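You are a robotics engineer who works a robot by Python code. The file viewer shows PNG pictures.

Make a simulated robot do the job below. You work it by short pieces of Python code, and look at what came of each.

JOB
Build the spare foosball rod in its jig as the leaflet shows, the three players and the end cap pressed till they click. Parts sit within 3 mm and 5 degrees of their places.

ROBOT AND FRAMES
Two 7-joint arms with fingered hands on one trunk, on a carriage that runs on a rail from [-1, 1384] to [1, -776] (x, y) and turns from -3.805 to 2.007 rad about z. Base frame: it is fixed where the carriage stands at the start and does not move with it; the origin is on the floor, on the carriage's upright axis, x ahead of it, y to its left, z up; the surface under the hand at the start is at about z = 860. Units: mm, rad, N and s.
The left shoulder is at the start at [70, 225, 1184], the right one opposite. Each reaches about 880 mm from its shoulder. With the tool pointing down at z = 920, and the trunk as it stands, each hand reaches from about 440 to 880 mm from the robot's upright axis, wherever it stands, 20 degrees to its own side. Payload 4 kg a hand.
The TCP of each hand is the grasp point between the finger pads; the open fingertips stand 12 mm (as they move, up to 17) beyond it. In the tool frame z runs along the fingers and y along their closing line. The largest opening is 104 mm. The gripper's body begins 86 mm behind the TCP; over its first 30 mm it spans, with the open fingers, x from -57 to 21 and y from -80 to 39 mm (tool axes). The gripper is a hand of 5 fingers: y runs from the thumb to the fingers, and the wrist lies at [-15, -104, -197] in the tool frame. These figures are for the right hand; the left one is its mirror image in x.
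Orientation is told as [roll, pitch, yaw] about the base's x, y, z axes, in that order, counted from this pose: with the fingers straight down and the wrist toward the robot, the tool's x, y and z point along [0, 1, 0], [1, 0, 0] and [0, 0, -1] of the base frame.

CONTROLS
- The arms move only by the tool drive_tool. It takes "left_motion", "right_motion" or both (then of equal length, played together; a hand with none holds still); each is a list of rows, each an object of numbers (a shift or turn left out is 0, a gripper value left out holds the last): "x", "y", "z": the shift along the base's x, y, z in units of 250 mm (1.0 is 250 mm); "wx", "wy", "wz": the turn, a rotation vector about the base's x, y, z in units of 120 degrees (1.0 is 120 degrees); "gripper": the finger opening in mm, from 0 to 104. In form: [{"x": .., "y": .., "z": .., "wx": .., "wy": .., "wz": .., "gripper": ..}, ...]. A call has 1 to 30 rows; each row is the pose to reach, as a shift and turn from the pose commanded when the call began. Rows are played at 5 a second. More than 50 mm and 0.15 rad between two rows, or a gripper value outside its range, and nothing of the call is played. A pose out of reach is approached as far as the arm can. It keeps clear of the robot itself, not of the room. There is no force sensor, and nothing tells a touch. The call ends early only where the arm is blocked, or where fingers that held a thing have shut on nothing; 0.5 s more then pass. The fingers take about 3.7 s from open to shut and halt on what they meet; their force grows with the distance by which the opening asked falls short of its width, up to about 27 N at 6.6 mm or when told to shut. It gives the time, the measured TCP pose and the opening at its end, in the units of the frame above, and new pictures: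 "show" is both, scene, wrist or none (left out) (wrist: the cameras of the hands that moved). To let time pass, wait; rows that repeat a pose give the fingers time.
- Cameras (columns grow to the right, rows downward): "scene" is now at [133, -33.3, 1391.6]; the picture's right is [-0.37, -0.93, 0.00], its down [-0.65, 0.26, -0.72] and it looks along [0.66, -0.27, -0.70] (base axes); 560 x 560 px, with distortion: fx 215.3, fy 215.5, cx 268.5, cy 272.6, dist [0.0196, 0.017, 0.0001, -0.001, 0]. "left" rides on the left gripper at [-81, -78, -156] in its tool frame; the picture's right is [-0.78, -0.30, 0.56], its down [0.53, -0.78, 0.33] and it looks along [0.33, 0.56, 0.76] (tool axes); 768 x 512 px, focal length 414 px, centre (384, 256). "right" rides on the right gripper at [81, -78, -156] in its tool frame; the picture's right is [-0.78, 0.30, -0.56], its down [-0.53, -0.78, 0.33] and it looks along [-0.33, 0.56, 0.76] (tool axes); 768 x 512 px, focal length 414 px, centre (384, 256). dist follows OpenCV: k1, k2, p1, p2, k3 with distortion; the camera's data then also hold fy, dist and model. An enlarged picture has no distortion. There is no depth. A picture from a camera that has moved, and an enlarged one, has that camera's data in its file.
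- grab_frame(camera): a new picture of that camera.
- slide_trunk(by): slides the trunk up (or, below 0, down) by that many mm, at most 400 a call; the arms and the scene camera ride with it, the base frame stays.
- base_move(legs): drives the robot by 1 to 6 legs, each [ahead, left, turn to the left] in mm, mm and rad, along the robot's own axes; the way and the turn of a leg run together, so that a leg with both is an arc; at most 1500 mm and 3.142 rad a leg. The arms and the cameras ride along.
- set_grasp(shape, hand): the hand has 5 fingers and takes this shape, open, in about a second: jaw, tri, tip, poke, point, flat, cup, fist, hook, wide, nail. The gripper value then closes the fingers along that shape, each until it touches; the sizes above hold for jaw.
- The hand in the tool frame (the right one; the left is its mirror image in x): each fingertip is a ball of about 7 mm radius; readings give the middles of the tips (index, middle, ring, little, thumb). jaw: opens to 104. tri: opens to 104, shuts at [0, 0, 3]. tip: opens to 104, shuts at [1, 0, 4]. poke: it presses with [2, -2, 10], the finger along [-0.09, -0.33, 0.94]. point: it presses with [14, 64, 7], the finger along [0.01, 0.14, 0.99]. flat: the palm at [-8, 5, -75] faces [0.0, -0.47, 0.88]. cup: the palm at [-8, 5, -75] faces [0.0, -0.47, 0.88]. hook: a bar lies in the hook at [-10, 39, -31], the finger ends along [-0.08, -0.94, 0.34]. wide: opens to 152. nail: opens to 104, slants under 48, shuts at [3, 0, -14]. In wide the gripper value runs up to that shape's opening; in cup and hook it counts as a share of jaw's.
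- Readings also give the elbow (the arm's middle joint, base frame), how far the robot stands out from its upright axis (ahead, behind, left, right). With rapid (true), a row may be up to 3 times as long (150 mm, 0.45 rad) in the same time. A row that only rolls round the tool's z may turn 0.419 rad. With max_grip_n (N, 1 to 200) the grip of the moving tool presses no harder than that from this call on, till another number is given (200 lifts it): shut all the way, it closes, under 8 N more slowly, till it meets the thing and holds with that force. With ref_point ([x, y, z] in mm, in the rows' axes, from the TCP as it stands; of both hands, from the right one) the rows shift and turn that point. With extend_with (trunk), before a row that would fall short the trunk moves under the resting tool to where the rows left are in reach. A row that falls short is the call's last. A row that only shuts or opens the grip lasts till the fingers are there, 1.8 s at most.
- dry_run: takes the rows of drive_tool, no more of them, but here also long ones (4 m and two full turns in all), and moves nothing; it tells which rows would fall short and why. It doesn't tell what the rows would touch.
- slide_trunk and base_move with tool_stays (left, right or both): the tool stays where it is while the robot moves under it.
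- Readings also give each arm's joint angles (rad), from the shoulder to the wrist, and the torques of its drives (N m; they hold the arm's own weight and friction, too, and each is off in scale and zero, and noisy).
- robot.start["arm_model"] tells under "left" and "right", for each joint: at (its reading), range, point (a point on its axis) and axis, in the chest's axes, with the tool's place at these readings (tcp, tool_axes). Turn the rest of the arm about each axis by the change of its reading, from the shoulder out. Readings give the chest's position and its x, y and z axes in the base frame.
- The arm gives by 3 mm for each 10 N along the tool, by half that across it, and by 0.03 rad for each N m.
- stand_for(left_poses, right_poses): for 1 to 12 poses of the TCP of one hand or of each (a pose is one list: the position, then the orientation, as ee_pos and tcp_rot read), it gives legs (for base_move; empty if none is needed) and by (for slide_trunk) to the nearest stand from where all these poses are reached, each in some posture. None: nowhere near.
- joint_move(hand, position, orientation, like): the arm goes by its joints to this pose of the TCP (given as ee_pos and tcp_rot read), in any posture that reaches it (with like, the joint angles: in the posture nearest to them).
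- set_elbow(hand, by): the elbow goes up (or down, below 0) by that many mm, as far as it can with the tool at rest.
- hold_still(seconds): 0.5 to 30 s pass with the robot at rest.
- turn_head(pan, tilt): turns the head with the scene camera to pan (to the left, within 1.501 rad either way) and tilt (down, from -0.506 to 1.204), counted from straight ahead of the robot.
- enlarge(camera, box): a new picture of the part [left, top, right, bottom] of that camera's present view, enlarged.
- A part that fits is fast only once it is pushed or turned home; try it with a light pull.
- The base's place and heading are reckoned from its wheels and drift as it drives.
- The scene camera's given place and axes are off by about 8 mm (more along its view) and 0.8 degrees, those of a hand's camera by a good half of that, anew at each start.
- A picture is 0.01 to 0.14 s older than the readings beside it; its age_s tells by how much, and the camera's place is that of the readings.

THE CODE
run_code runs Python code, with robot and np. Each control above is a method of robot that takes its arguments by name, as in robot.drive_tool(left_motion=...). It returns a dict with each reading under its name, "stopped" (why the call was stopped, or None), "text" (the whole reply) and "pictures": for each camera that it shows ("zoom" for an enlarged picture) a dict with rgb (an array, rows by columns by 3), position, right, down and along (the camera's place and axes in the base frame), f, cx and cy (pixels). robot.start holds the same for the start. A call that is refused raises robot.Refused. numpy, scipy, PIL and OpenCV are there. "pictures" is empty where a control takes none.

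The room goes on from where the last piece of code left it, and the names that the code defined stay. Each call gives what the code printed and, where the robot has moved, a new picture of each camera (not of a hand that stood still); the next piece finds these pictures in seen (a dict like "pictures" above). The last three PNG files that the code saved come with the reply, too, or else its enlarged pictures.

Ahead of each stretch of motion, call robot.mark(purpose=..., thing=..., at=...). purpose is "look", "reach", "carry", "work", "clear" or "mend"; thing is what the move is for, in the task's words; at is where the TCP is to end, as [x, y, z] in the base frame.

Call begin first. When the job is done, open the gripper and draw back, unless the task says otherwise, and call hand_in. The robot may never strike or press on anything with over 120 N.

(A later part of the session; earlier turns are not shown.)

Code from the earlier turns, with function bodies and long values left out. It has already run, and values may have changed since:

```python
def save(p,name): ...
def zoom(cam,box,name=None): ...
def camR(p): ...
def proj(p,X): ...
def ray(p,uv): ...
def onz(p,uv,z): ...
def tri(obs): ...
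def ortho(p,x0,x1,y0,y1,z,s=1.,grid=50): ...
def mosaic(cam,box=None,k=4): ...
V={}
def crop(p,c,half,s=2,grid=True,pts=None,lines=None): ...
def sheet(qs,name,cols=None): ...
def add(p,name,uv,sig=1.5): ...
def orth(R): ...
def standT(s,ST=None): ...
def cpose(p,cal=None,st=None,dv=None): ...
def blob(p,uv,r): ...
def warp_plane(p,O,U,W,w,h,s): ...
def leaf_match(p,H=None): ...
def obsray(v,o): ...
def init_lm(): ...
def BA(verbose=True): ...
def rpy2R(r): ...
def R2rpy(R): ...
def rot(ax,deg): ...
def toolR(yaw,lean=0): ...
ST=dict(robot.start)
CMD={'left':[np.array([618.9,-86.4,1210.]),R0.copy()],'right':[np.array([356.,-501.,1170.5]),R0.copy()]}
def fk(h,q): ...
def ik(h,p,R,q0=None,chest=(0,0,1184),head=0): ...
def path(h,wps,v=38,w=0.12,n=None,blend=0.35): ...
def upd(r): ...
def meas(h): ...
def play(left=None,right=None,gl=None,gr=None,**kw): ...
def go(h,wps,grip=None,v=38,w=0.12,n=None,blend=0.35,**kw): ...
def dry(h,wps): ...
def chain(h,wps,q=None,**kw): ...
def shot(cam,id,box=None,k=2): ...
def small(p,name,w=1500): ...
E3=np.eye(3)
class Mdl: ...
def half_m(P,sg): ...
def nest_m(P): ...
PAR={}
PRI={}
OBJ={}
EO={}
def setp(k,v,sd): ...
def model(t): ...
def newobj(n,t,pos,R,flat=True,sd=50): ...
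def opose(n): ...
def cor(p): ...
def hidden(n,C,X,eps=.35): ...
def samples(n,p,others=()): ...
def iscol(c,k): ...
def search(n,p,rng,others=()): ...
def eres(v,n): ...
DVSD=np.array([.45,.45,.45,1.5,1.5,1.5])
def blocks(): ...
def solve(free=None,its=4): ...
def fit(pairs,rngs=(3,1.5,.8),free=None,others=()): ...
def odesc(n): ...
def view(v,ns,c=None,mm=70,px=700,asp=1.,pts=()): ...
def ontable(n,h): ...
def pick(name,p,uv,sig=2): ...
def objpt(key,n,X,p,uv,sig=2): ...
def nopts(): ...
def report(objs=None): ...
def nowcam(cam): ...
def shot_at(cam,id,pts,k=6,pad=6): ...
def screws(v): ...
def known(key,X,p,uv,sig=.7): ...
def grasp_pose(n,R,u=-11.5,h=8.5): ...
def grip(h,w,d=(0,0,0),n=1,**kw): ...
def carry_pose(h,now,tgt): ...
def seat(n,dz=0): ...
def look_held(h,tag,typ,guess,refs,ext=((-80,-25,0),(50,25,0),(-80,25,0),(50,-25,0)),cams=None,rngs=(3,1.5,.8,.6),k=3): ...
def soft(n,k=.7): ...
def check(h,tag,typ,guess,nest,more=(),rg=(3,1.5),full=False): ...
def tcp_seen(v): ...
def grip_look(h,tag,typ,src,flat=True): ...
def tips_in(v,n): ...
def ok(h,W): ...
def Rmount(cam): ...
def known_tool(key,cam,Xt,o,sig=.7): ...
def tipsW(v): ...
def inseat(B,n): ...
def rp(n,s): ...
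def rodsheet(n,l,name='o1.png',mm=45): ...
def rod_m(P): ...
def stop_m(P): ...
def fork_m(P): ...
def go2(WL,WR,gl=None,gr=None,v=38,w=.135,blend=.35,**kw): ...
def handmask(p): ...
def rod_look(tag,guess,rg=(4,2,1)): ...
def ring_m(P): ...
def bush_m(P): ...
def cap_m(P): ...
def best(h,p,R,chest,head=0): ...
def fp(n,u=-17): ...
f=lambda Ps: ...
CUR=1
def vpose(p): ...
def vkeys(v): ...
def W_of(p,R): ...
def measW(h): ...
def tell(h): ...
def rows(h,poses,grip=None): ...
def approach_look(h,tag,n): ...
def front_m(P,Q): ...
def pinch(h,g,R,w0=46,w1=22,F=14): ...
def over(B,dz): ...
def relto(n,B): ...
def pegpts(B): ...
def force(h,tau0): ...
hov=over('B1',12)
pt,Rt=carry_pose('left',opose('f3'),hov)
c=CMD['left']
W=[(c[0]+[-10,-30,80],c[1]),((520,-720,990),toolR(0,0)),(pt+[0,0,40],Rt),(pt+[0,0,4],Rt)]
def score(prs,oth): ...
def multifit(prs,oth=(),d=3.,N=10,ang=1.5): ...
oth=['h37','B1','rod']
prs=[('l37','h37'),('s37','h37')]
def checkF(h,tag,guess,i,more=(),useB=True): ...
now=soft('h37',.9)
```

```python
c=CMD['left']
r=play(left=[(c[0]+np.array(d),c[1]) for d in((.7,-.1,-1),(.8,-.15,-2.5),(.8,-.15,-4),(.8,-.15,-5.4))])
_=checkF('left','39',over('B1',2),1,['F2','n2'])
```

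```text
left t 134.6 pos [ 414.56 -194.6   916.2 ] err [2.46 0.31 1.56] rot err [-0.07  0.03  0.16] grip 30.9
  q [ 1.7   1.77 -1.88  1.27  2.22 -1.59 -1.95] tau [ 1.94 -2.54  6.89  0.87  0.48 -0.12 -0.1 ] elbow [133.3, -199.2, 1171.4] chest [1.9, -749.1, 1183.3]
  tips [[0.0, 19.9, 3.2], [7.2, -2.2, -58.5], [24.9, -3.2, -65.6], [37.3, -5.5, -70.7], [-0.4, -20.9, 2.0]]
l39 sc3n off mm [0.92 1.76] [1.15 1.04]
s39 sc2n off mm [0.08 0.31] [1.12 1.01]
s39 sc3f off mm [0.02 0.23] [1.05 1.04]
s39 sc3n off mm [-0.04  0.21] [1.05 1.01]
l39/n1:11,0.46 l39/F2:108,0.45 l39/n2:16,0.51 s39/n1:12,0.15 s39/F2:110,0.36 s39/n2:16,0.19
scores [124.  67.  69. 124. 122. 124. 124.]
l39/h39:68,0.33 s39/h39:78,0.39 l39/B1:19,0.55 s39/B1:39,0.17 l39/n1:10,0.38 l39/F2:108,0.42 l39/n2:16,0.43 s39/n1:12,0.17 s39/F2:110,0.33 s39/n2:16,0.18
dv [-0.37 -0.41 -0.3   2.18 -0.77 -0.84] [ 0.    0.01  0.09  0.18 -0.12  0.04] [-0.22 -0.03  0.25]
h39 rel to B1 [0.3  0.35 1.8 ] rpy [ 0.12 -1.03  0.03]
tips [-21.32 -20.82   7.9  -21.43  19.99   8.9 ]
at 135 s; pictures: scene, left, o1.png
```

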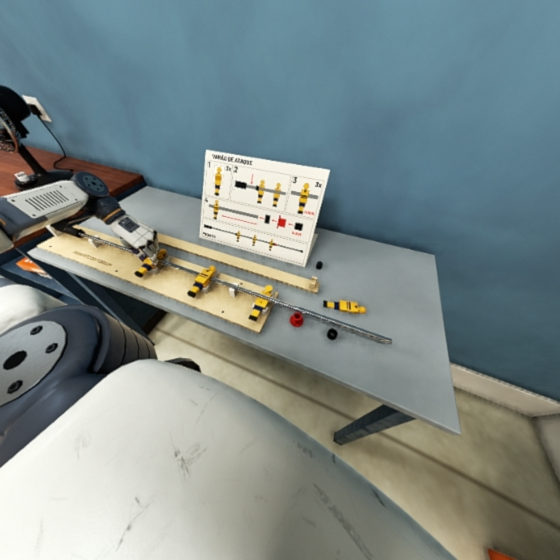

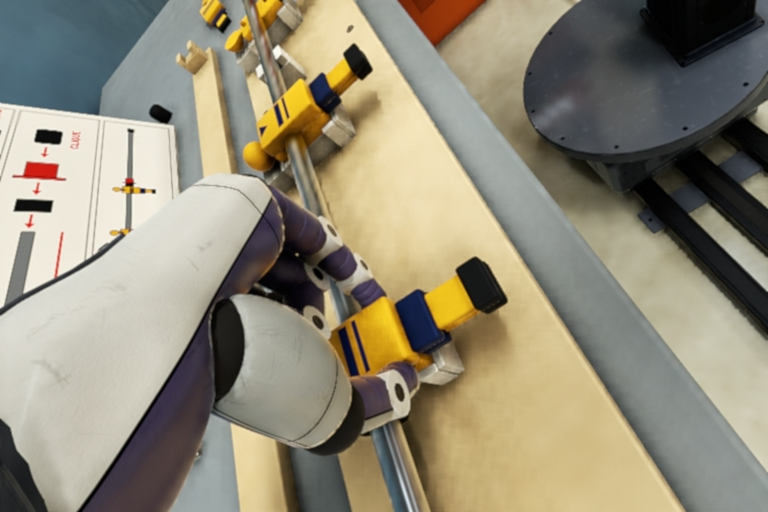

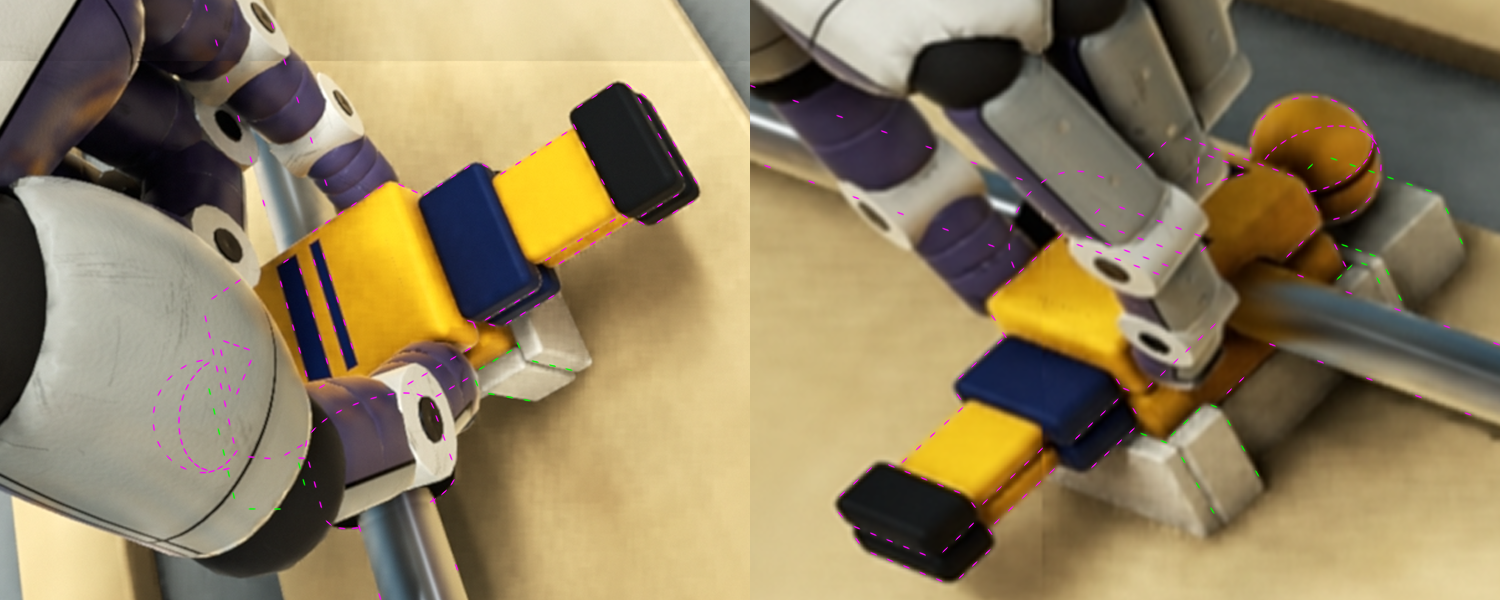

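```python
def press_front(h,B,e,Rp,depth=15):
    tB=opose(B)[0]; pc=tB+[-3,0,1.9+12.4+11]-e
    grip(h,42); c=CMD[h]; g='gl' if h=='left' else 'gr'
    ps=path(h,[(c[0]+[0,0,19],c[1]),(pc+[0,0,7],Rp)],v=12,blend=.25)
    play(**{h:ps+[ps[-1]],g:[42]*len(ps)+[3]},max_grip_n=200); tau0=np.array(ST[h+'_joint torques'])
    play(**{h:[(pc+[0,0,-d],Rp) for d in(-3,1,5,9,12.5,depth)]}); print('force',force(h,tau0)); return pc
e=np.array([2.,.3,0]); print(tcp_seen('l38')[0]-V['l38']['cmd'][0],tcp_seen('l39')[0]-V['l39']['cmd'][0])
robot.mark(purpose='work',thing='front half of the first player',at=[432,-195,926])
Rp=toolR(-90.5,0); pc=press_front('left','B1',e,Rp)
_=checkF('left','40',over('B1',.6),1,['F2','n2'],useB=False)
```

```text
[ 1.91 -0.65  0.34] [ 2.12 -0.35 -0.19]
left t 135.9 pos [ 413.44 -194.43  914.4 ] err [ 1.34  0.48 -0.24] rot err [-0.07  0.03  0.16] grip 40.6
  q [ 1.7   1.77 -1.88  1.27  2.22 -1.59 -1.95] tau [ 2.79 -2.21  7.61  1.01  0.49 -0.26  0.  ] elbow [133.3, -199.2, 1171.4] chest [2.1, -749.0, 1183.3]
  tips [[-0.2, 27.6, 4.3], [8.0, -4.0, -48.3], [25.1, -5.9, -58.0], [36.6, -9.4, -62.4], [0.2, -28.9, 3.1]]
left t 139.4 pos [ 431.24 -194.53  934.8 ] err [0.92 0.63 0.44] rot err [-0.   -0.23  0.1 ] grip 3.6
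  q [ 1.7   1.72 -1.83  1.22  2.21 -1.64 -1.9 ] tau [ 3.55 -2.    7.52  1.03  0.5  -0.25  0.  ] elbow [150.1, -205.6, 1175.7] chest [2.1, -749.0, 1183.3]
  tips [[-1.8, 7.5, 3.4], [9.0, -4.5, -47.3], [24.6, -7.3, -55.7], [36.5, -8.6, -62.6], [0.5, -8.2, 2.7]]
left t 141.2 pos [ 432.64 -197.13  928.7 ] err [ 2.32 -1.97 16.34] rot err [ 0.34 -0.8   0.16] grip 2.2
  q [ 1.68  1.71 -1.85  1.22  2.23 -1.61 -1.92] tau [-3.59 -1.6  -4.46  2.3  -0.73  0.73 -0.47] elbow [152.2, -205.9, 1175.9] chest [-1.9, -752.0, 1184.0]
  tips [[-0.8, 6.2, 3.8], [9.0, -4.5, -47.3], [25.3, -7.0, -54.8], [37.3, -7.5, -61.5], [0.5, -10.9, 3.5]]
force [ -1.01  -5.61 -34.49]
l40 sc3f off mm [ 1.52 -0.62] [1.08 0.99]
l40 sc3n off mm [ 1.79 -0.6 ] [1.12 1.03]
s40 sc2n off mm [0.07 0.32] [1.1  1.06]
s40 sc3f off mm [0.16 0.21] [1.07 1.  ]
s40 sc3n off mm [0.07 0.2 ] [1.04 1.03]
l40/n1:17,0.24 l40/F2:111,0.45 l40/n2:17,0.15 s40/n1:12,0.19 s40/F2:109,0.33 s40/n2:16,0.19
scores [136. 136.  77.  87. 129. 136. 132.]
l40/h40:71,0.40 s40/h40:95,0.30 l40/n1:16,0.34 l40/F2:112,0.45 l40/n2:17,0.15 s40/n1:12,0.20 s40/F2:109,0.33 s40/n2:16,0.20
dv [-0.61 -0.18  0.72 -0.92 -2.08 -1.11] [ 0.04 -0.01  0.19  0.03 -0.22  0.36] [-0.17 -0.1   0.25]
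h40 rel to B1 [ 0.18 -0.28  0.54] rpy [-0.69  0.04  0.54]
tips [-4.31 -9.17 21.01 -2.91  7.91 21.64]
at 141 s; pictures: scene, left, o1.png
```

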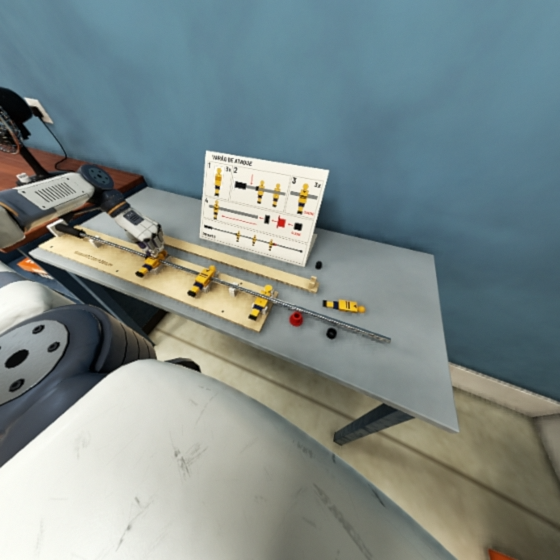

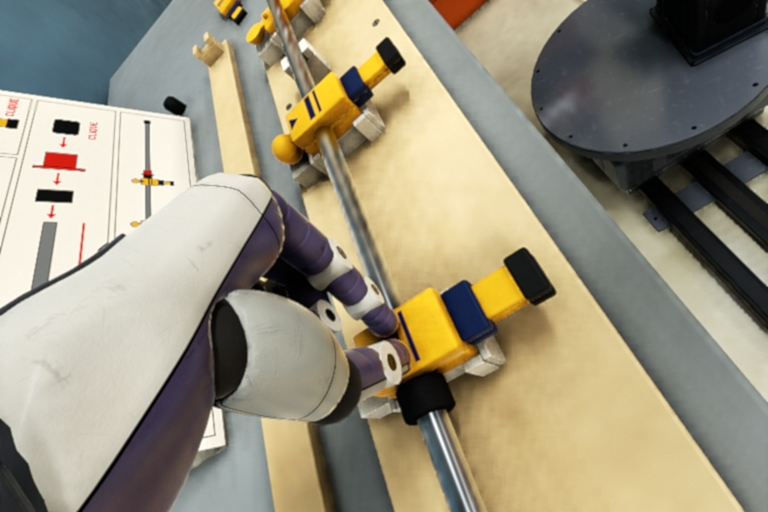

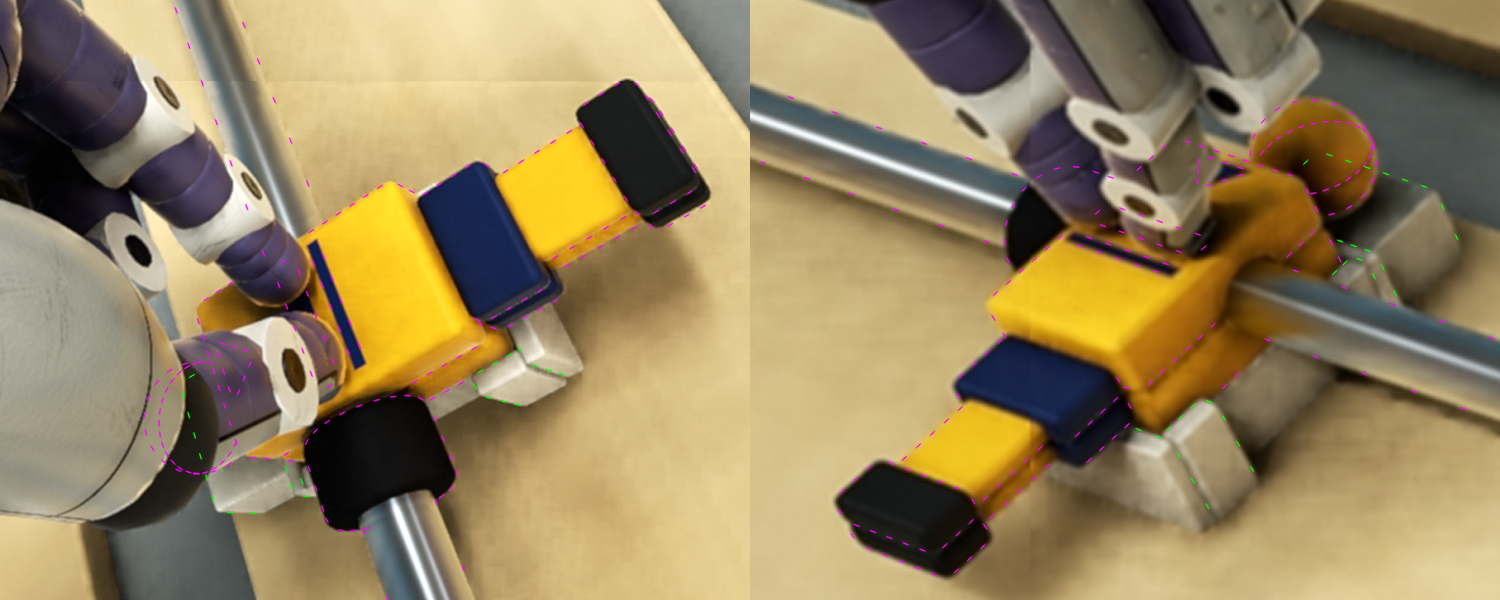

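```python
def pull_front(h,B,e,Rp,pc,u):
    g='gl' if h=='left' else 'gr'; gp=opose(B)[0]+[u,0,9.3+3.4]-e
    up=[(pc+[0,0,d],Rp) for d in(-8,0,5)]+[(pc+[(u+3)*.4,0,6],Rp)]*2
    play(**{h:up,g:[3,3,8,14,44]})
    ps=path(h,[(gp+[0,0,12],Rp),(gp,Rp)],v=10)
    play(**{h:ps+[ps[-1],(gp+[0,0,1.4],Rp),(gp+[0,0,2.7],Rp)],g:[44]*len(ps)+[22]*3},max_grip_n=12); return gp
gp=pull_front('left','B1',e,Rp,pc,-22.5)
_=checkF('left','41',over('B1',1.2),1,['F2','n2'],useB=False)
_=sheet([view(v,[],opose('B1')[0]+[-20,-10,0],62,750,.8) for v in('s40','s41')],'o1.png')
```

```text
left t 142.9 pos [ 424.09 -195.2   933.7 ] err [ 1.57 -0.04  0.34] rot err [ 0.06 -0.23  0.1 ] grip 42.8
  q [ 1.68  1.74 -1.81  1.25  2.21 -1.64 -1.9 ] tau [ 2.88 -2.12  7.33  0.87  0.5  -0.23 -0.02] elbow [140.8, -201.8, 1173.8] chest [0.6, -748.4, 1182.8]
  tips [[0.6, 29.0, 3.8], [8.6, -3.8, -47.0], [25.3, -7.0, -54.8], [37.3, -7.5, -61.5], [-0.1, -29.8, 2.9]]
left t 145.9 pos [ 413.59 -195.1   916.8 ] err [ 2.78  0.05 -0.66] rot err [ 0.06 -0.23  0.1 ] grip 26.9
  q [ 1.74  1.77 -1.91  1.27  2.2  -1.61 -1.92] tau [ 3.79 -3.56  9.02  0.53  0.46 -0.2  -0.08] elbow [132.9, -202.5, 1169.5] chest [1.0, -749.2, 1183.9]
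  tips [[-1.5, 20.6, 4.5], [8.0, -3.6, -55.0], [24.1, -6.8, -62.9], [36.4, -7.7, -68.5], [0.0, -22.0, 2.9]]
l41 sc3n off mm [-0.46  0.21] [1.15 1.07]
s41 sc2n off mm [-0.04  0.21] [1.1  1.03]
s41 sc3f off mm [-0.13  0.06] [1.06 1.04]
s41 sc3n off mm [-0.16  0.14] [1.05 1.02]
l41/n1:11,0.43 l41/F2:109,0.49 l41/n2:18,0.33 s41/n1:13,0.23 s41/F2:109,0.46 s41/n2:16,0.35
scores [117. 117.  59.  92.  82. 117.  61.]
l41/h41:67,0.34 s41/h41:76,0.46 l41/n1:12,0.31 l41/F2:109,0.45 l41/n2:19,0.43 s41/n1:13,0.26 s41/F2:109,0.38 s41/n2:16,0.32
dv [-0.19 -0.27  0.66  0.22  0.63  2.48] [-0.14  0.03  0.08 -0.11  0.19  0.48] [-0.19 -0.1   0.14]
h41 rel to B1 [ 0.41 -0.05  1.  ] rpy [-0.03  1.5   0.17]
tips [-24.3  -21.96   7.99 -22.83  20.64   9.61]
at 146 s; pictures: scene, left, o1.png
```

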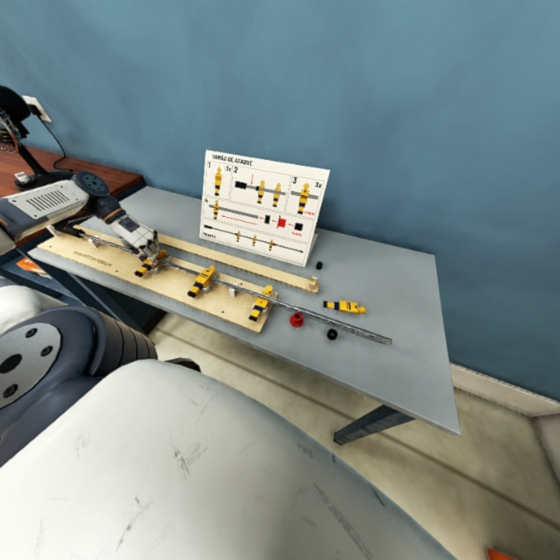

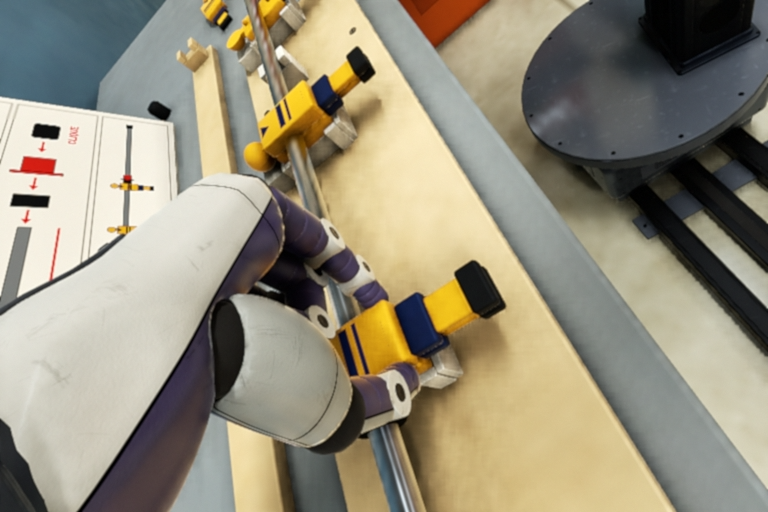

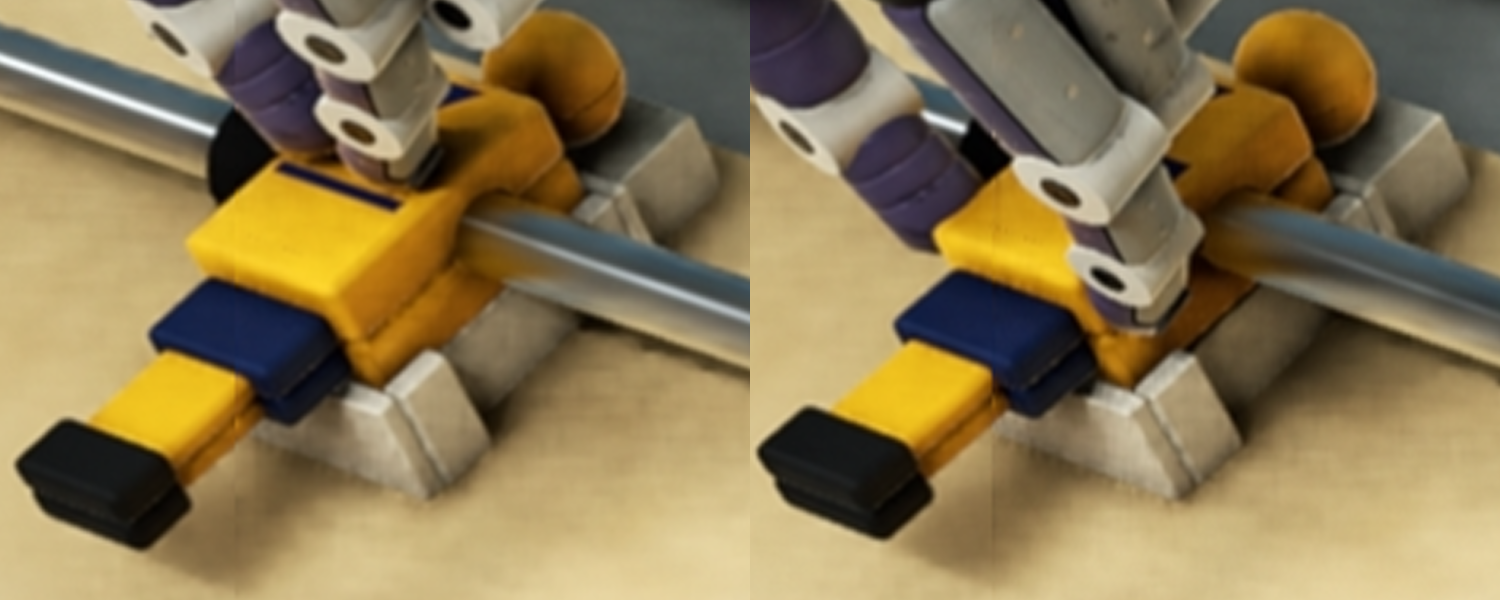

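```python
robot.mark(purpose='clear',thing='first player',at=[440,-270,1010])
play(left=[(gp+[0,0,1.1],Rp),(gp+[0,0,-.5],Rp),(gp+[0,0,-.5],Rp)],gl=[22,22,46])
Rf1=toolR(12.4,-8); gf1=grasp_pose('f1',Rf1,-17,8.8)
robot.mark(purpose='reach',thing='front half of the third player',at=gf1.tolist())
upd(robot.set_grasp(shape='tip',hand='right'))
c=CMD['left']; WL=[(c[0]+[0,0,50],c[1]),((440,-270,1010),rot('x',-20)@toolR(-90))]; WR=[(gf1+[-5,-15,85],Rf1),(gf1+[0,0,35],Rf1)]
if ok('left',WL) and ok('right',WR+[(gf1,Rf1),(gf1+[0,0,85],Rf1),((418,-575,965),toolR(90,-8)),((418,-575,914),toolR(90,-8)),((432,-575,910),toolR(90,0))]):
    go2(WL,WR,None,46,v=42); err=approach_look('right','42','f1')
```

```text
left t 147.8 pos [ 412.33 -195.44  915.5 ] err [ 1.52 -0.29  1.24] rot err [ 0.06 -0.23  0.1 ] grip 46.1
  q [ 1.74  1.77 -1.92  1.27  2.2  -1.6  -1.92] tau [ 2.67 -2.81  7.56  1.1   0.49 -0.27  0.  ] elbow [133.7, -201.8, 1168.7] chest [0.8, -749.3, 1183.9]
  tips [[-0.5, 30.1, 3.5], [8.0, -3.3, -48.1], [24.5, -6.8, -55.6], [37.3, -8.0, -62.9], [-0.4, -31.7, 2.4]]
every row is in reach
every row is in reach
left t 152.8 pos [ 442.84 -269.14 1009.4 ] err [ 2.84  0.86 -0.6 ] rot err [-0.05  0.11 -0.04] grip 46.1
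  q [ 1.78  1.71 -1.81  1.26  2.52 -1.76 -1.75] tau [ 4.2  -3.2   7.96  1.26  0.68 -0.17  0.05] elbow [154.0, -205.9, 1171.3] chest [1.6, -748.9, 1183.5]
  tips [[-0.5, 30.1, 3.5], [8.0, -3.3, -48.1], [24.5, -6.8, -55.6], [37.3, -8.0, -62.9], [-0.4, -31.7, 2.4]]
right t 152.8 pos [ 520.61 -786.93  907.2 ] err [-0.29  1.14  0.64] rot err [ 0.15  0.03 -0.07] grip 45.9
  q [ 1.39  0.24 -1.61  1.81  0.73 -1.4   1.19] tau [12.13  0.47 10.02  1.93 -0.65  0.04 -0.13] elbow [338.8, -1106.5, 1123.7] chest [1.6, -748.9, 1183.5]
  tips [[-0.6, 29.8, 3.9], [-8.8, -4.7, -46.8], [-24.7, -7.5, -54.5], [-37.3, -7.8, -62.0], [-0.1, -31.5, 2.8]]
r42/f1:50,0.18
r42/f1:50,0.16
f1 [ 524.65 -805.16  859.44] rpy [ -0.    -0.   -77.61] +- [0.26 0.25 0.24 0.   0.   0.06]
[-0.1  -0.16 -0.14  0.62 -0.25 -0.31] err [0.77 1.72 0.33] stand [-0.18 -0.1   0.2 ]
at 153 s; pictures: scene, right, left, o1.png
```

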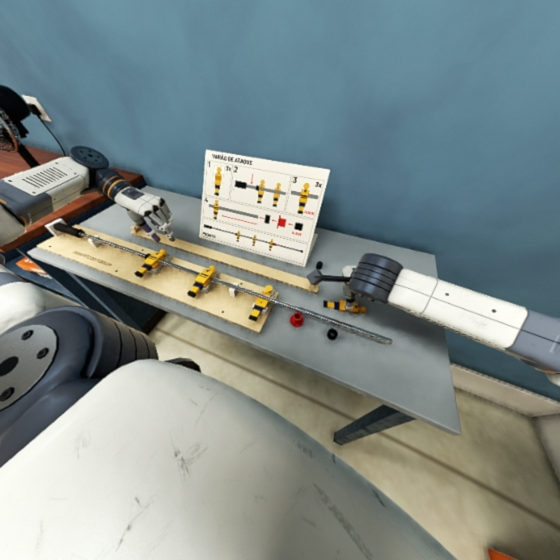

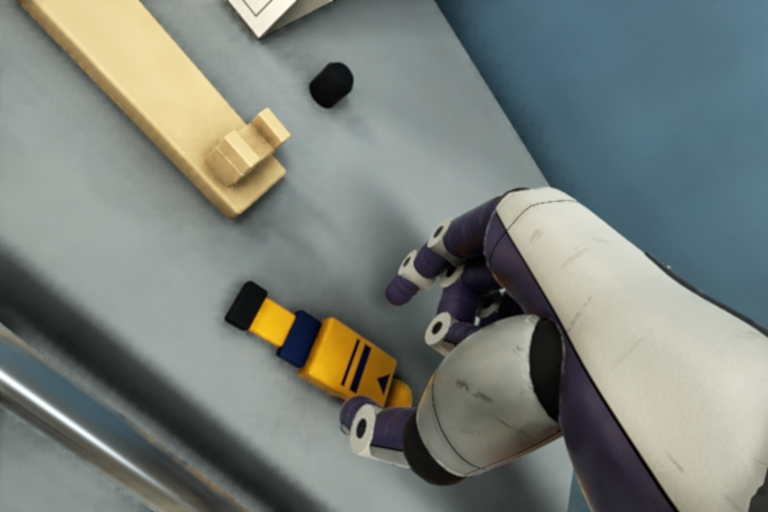

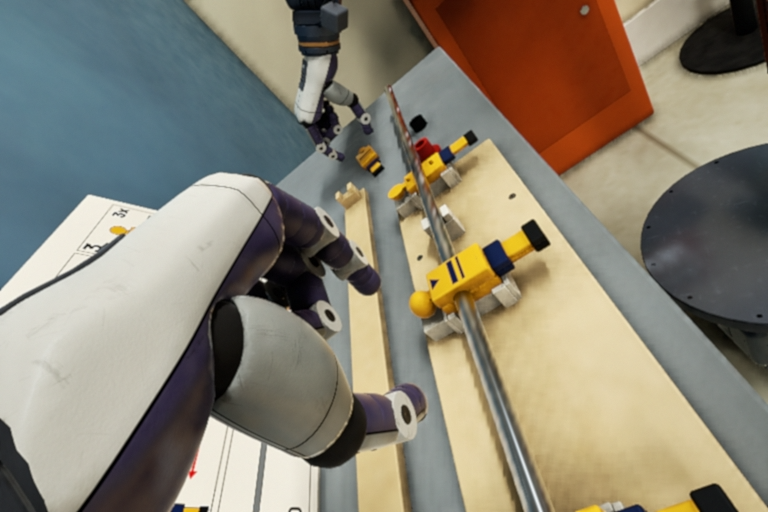

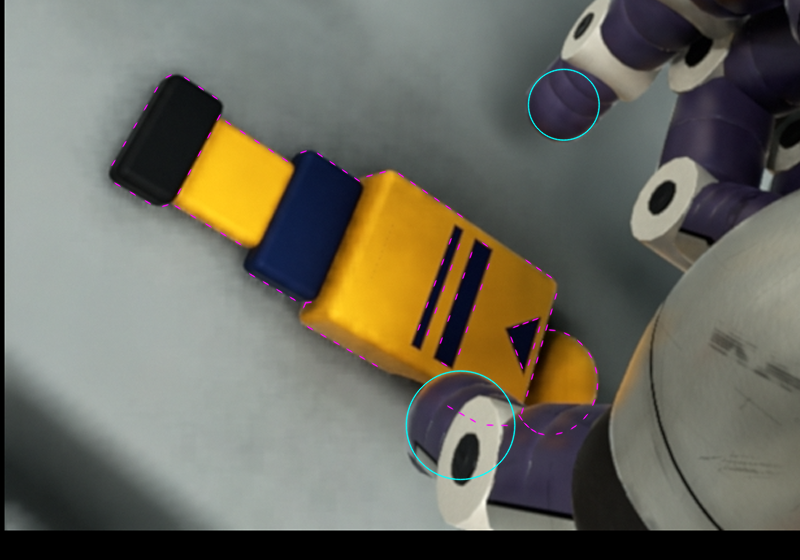

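```python
shot('right','r42c',[268,42,396,128],k=6); setp(('dv','r42c'),PAR['dv','r42'],DVSD*.3)
pinch('right',grasp_pose('f1',Rf1,-17,8.8)-err,Rf1,F=12)
_=grip_look('right','43','front','f1'); print(tips_in('r43','g43'))
```

```text
right t 155.6 pos [ 521.23 -788.4   873.  ] err [1.09 1.41 1.78] rot err [ 0.23 -0.07 -0.01] grip 27.9
  q [ 1.35  0.24 -1.67  1.78  0.67 -1.35  1.22] tau [12.19 -0.21  9.17  2.09 -0.47 -0.14 -0.15] elbow [333.8, -1106.3, 1107.6] chest [1.3, -749.1, 1183.5]
  tips [[0.1, 20.0, 4.4], [-8.9, -4.1, -54.2], [-25.3, -6.7, -60.5], [-35.9, -6.9, -66.2], [0.1, -22.6, 2.5]]
r43/g43:77,0.21
f1 [ 524.65 -805.16  859.44] rpy [ -0.    -0.   -77.61] +- [0.26 0.25 0.24 0.   0.   0.06]
g43 [ 523.55 -805.37  859.69] rpy [ -0.5    0.51 -77.99] +- [0.2  0.18 0.2  0.31 0.48 0.16]
[[-16.53  20.83   8.05]
 [-16.58 -21.79   9.51]]
at 156 s; pictures: scene, right, o1.png
```

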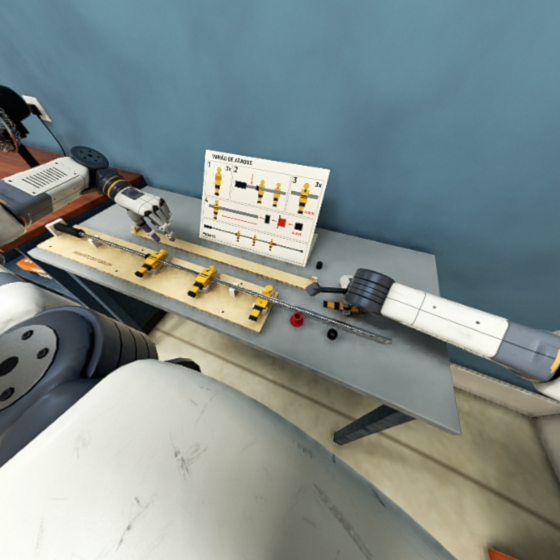

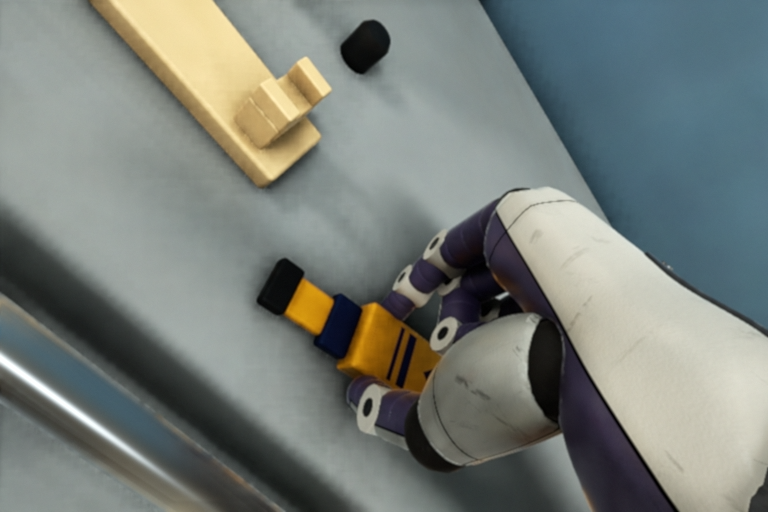

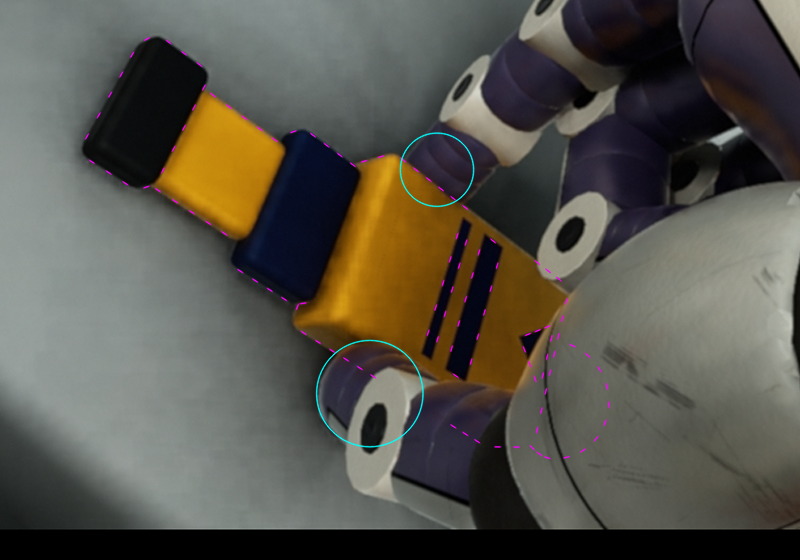

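```python
hov=over('B3',11); pt,Rt=carry_pose('right',(opose('g43')[0],rot('z',-78)),hov); c=CMD['right']
W=[(c[0]+[0,0,85],c[1]),(pt+[0,0,35],Rt),(pt,Rt)]
if ok('right',W):
    robot.mark(purpose='carry',thing='front half of the third player',at=(pt-[0,0,9]).tolist())
    go('right',W,w=.135)
    # the player may have shifted in its pocket when the rod came in: treat it as a new object from here on
    OBJ['B3old']=OBJ['B3']; PAR['ob','B3old']=PAR['ob','B3'].copy(); PRI['ob','B3old']=PRI['ob','B3']; inseat('B3old','n3')
    for k in [k for k in EO if k[1]=='B3' and (V[k[0]]['stand']==0 or int(k[0][1:3])<37)]: EO[k[0],'B3old']=EO.pop(k)
    _=checkF('right','44',hov,3,['F2','n2'])
```

```text
every row is in reach
right t 159.5 pos [ 419.28 -573.82  925.3 ] err [-0.52  0.76  0.7 ] rot err [-0.06  0.04  0.14] grip 27.7
  q [ 1.4  -0.1  -1.59  1.58  1.33 -0.92 -0.12] tau [11.32 -0.61 10.7   2.01 -0.17  0.85 -0.11] elbow [357.4, -997.5, 1126.6] chest [1.3, -750.0, 1184.1]
  tips [[0.1, 20.0, 4.4], [-9.4, -1.7, -58.9], [-24.8, -5.3, -65.1], [-37.2, -5.9, -69.2], [0.1, -22.6, 2.5]]
r44 sc3n off mm [-1.32  0.36] [1.09 1.  ]
s44 sc3n off mm [0.11 0.07] [1.03 1.02]
r44/n3:12,0.47 r44/F2:109,0.55 r44/n2:15,0.27 s44/n3:11,0.76 s44/F2:43,0.34 s44/n2:13,0.25
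scores [125. 124.  92. 121. 125. 125.  92.]
r44/h44:79,0.38 s44/h44:68,0.27 r44/B3:24,0.57 s44/B3:27,0.26 r44/n3:10,0.61 r44/F2:108,0.49 r44/n2:15,0.16 s44/n3:11,0.75 s44/F2:43,0.35 s44/n2:14,0.24
dv [ 0.88 -0.39  0.42  0.23  0.51 -1.34] [-0.01  0.12  0.06  0.08 -0.22  0.36] [-0.01 -0.06  0.3 ]
h44 rel to B3 [ 0.22 -0.42 10.67] rpy [-1.22 -0.06 -0.15]
tips [-16.83  20.87   8.58 -16.64 -21.76   9.62]
at 159 s; pictures: scene, right, o1.png
```

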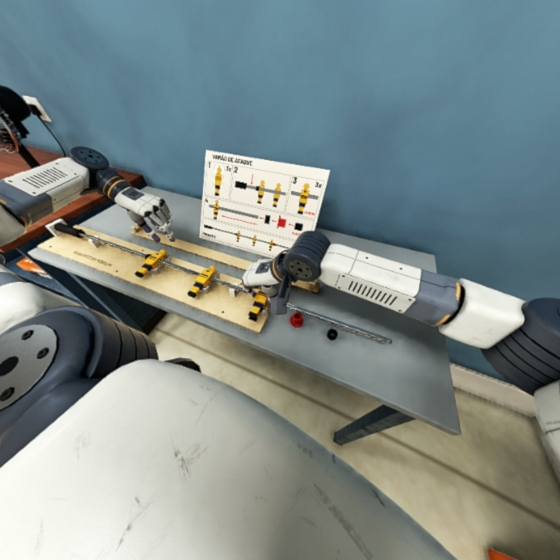

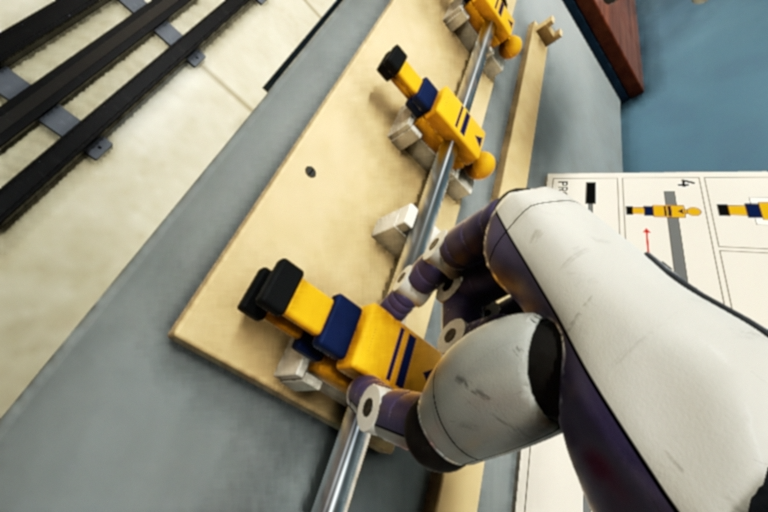

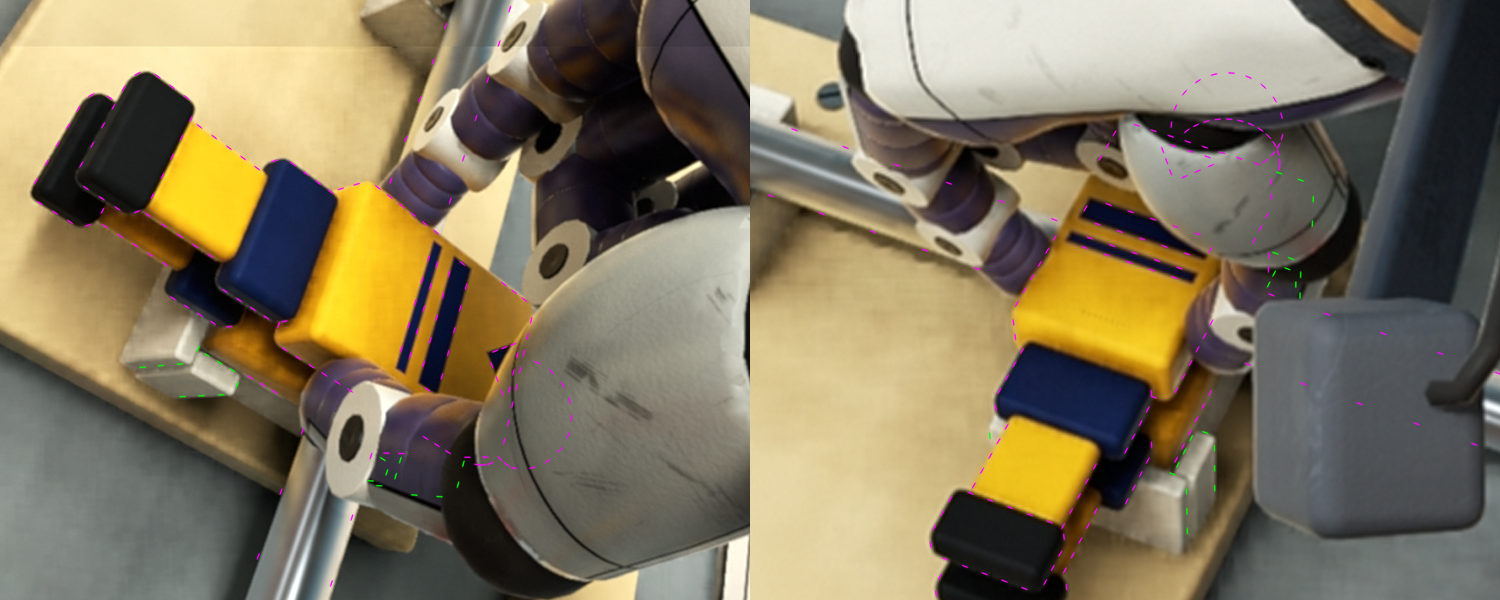

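```python
now=soft('h44',.8)
r=play(right=[carry_pose('right',now,over('B3',dz)) for dz in (9,7,5.2,3.6,2.2,1.0)])
_=checkF('right','45',over('B3',2),3,['F2','n2']); print(tcp_seen('r44')[0]-V['r44']['cmd'][0],tcp_seen('r45')[0]-V['r45']['cmd'][0])
```

```text
right t 160.9 pos [ 419.84 -574.44  915.9 ] err [ 0.21 -0.02  0.94] rot err [-0.22  0.2  -0.06] grip 27.7
  q [ 1.38 -0.09 -1.6   1.57  1.32 -0.89 -0.13] tau [11.27 -0.36  9.81  1.84 -0.3   0.75 -0.16] elbow [359.9, -1000.1, 1116.4] chest [0.9, -750.1, 1184.2]
  tips [[0.1, 20.0, 4.4], [-9.4, -1.7, -58.9], [-24.8, -5.3, -65.1], [-37.2, -5.9, -69.2], [0.1, -22.6, 2.5]]
r45 sc3n off mm [ 0.13 -0.51] [1.06 1.01]
s45 sc3n off mm [-0.03  0.03] [1.03 1.02]
r45/n3:12,0.42 r45/F2:108,0.55 r45/n2:17,0.39 s45/n3:16,0.33 s45/F2:43,0.29 s45/n2:13,0.20
scores [125. 124.  74. 124.  99. 125.  83.]
r45/h45:79,0.26 s45/h45:68,0.26 r45/B3:19,0.76 s45/B3:23,0.28 r45/n3:11,0.49 r45/F2:110,0.49 r45/n2:17,0.37 s45/n3:17,0.54 s45/F2:44,0.30 s45/n2:13,0.27
dv [-0.01  0.23 -0.04  0.04 -0.37 -1.52] [ 0.06  0.1  -0.04  0.15 -0.18 -0.3 ] [ 0.03 -0.14  0.43]
h45 rel to B3 [-0.07 -0.06  2.16] rpy [ 0.23  0.21 -0.13]
tips [-16.19  21.25   7.79 -16.01 -21.37   9.21]
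[-0.79  0.92  0.59] [-0.2   1.2   1.29]
at 161 s; pictures: scene, right, o1.png
```

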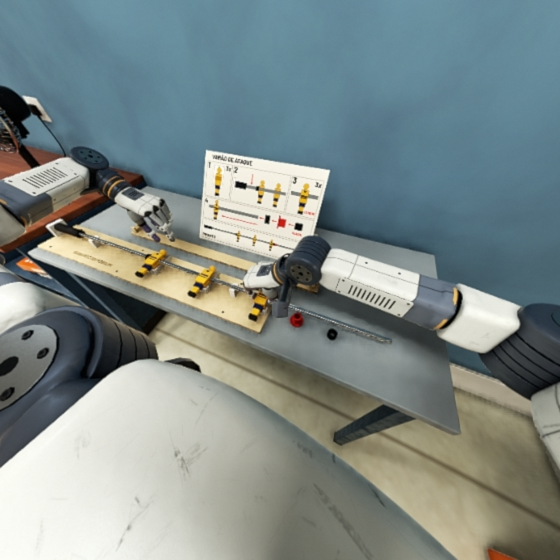

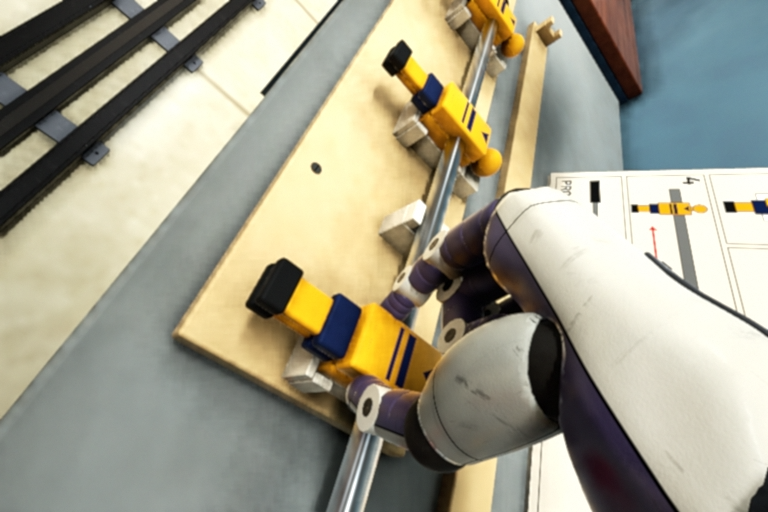

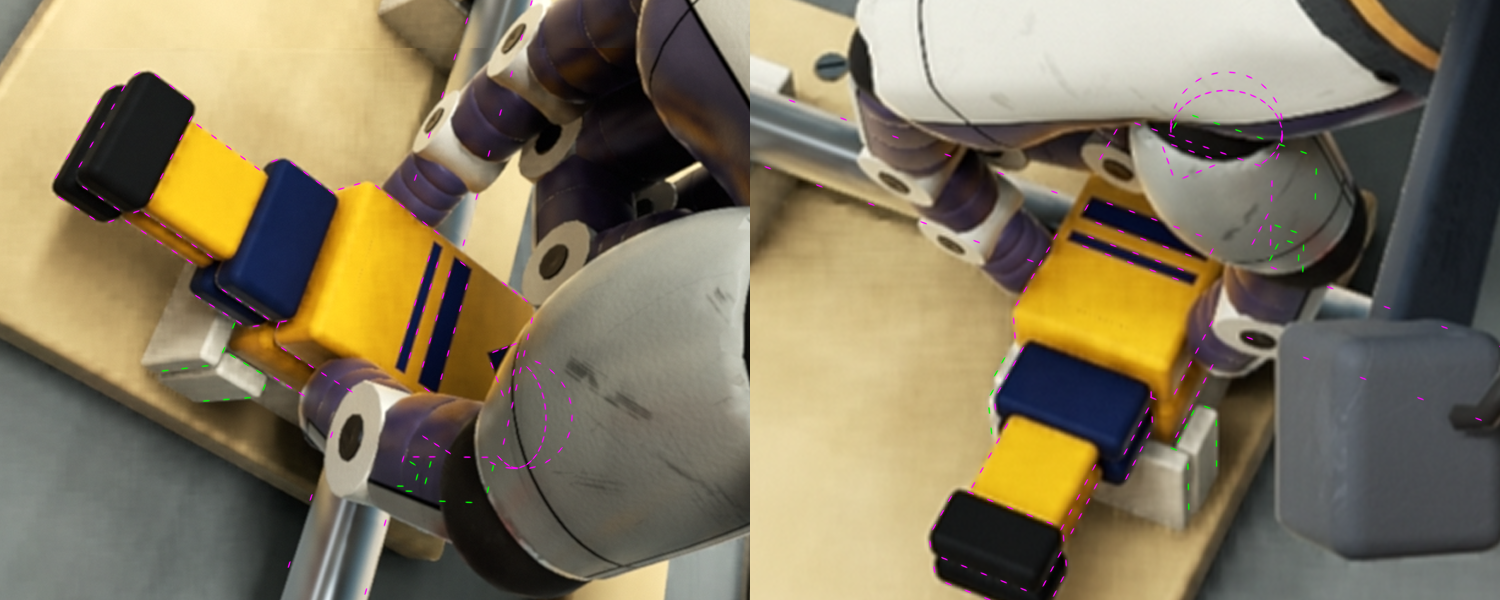

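```python
e=np.array([-.5,1.,.5]); Rp=toolR(90,0)
robot.mark(purpose='work',thing='front half of the third player',at=[432,-575,926])
pc=press_front('right','B3',e,Rp)
_=checkF('right','46',over('B3',.6),3,['F2','n2'],useB=False)
```

```text
right t 162.3 pos [ 421.06 -573.56  914.7 ] err [ 1.43  0.86 -0.26] rot err [-0.22  0.2  -0.05] grip 42.7
  q [ 1.38 -0.09 -1.6   1.57  1.32 -0.89 -0.13] tau [11.75 -1.51 10.8   2.29 -0.14  0.75 -0.11] elbow [357.8, -996.0, 1115.7] chest [1.3, -750.0, 1184.1]
  tips [[0.2, 28.4, 4.3], [-8.7, -3.7, -47.2], [-24.8, -7.5, -56.1], [-35.3, -7.8, -61.9], [0.0, -28.3, 2.3]]
right t 165.9 pos [ 434.26 -574.75  934.3 ] err [0.82 0.58 0.42] rot err [0.17 0.11 0.04] grip 3.9
  q [ 1.38 -0.12 -1.52  1.43  1.53 -0.99 -0.27] tau [11.9  -1.46 10.37  2.21 -0.03  0.71 -0.13] elbow [360.8, -988.2, 1121.3] chest [1.3, -750.0, 1184.1]
  tips [[1.0, 7.4, 3.8], [-8.7, -4.3, -46.5], [-24.5, -7.6, -54.9], [-35.3, -7.8, -61.9], [-0.7, -9.6, 3.0]]
right t 167.3 pos [ 433.96 -574.55  927.5 ] err [ 0.52  0.78 15.62] rot err [ 0.57 -0.17 -0.08] grip 4.2
  q [ 1.38 -0.12 -1.54  1.42  1.54 -0.96 -0.27] tau [ 5.06  0.18 -6.44 -0.06 -0.59 -1.86 -0.43] elbow [361.3, -988.0, 1119.4] chest [-1.6, -750.0, 1183.4]
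  tips [[1.0, 7.4, 3.8], [-8.7, -4.3, -46.5], [-24.5, -7.6, -54.9], [-35.3, -7.8, -61.9], [-0.7, -9.6, 3.0]]
force [ -0.65  -0.33 -31.57]
r46 sc3n off mm [-0.48  0.45] [1.07 1.01]
s46 sc3f off mm [0.2  0.11] [1.05 1.05]
s46 sc3n off mm [0.04 0.09] [1.06 1.  ]
r46/n3:18,0.44 r46/F2:110,0.51 r46/n2:18,0.36 s46/n3:14,0.54 s46/F2:44,0.42 s46/n2:15,0.30
scores [136.  93.  62. 110.  73. 136. 136.]
r46/h46:75,0.27 s46/h46:86,0.39 r46/n3:18,0.45 r46/F2:110,0.50 r46/n2:18,0.37 s46/n3:14,0.54 s46/F2:44,0.41 s46/n2:15,0.29
dv [ 0.15 -0.38 -0.12  0.45  1.2  -0.23] [-0.05 -0.1   0.2  -0.07 -0.16 -0.25] [ 0.02 -0.1   0.41]
h46 rel to B3 [-0.29  0.07  0.52] rpy [ 2.12  0.89 -0.41]
tips [-3.91  8.71 21.11 -2.15 -8.25 22.38]
at 167 s; pictures: scene, right, o1.png
```

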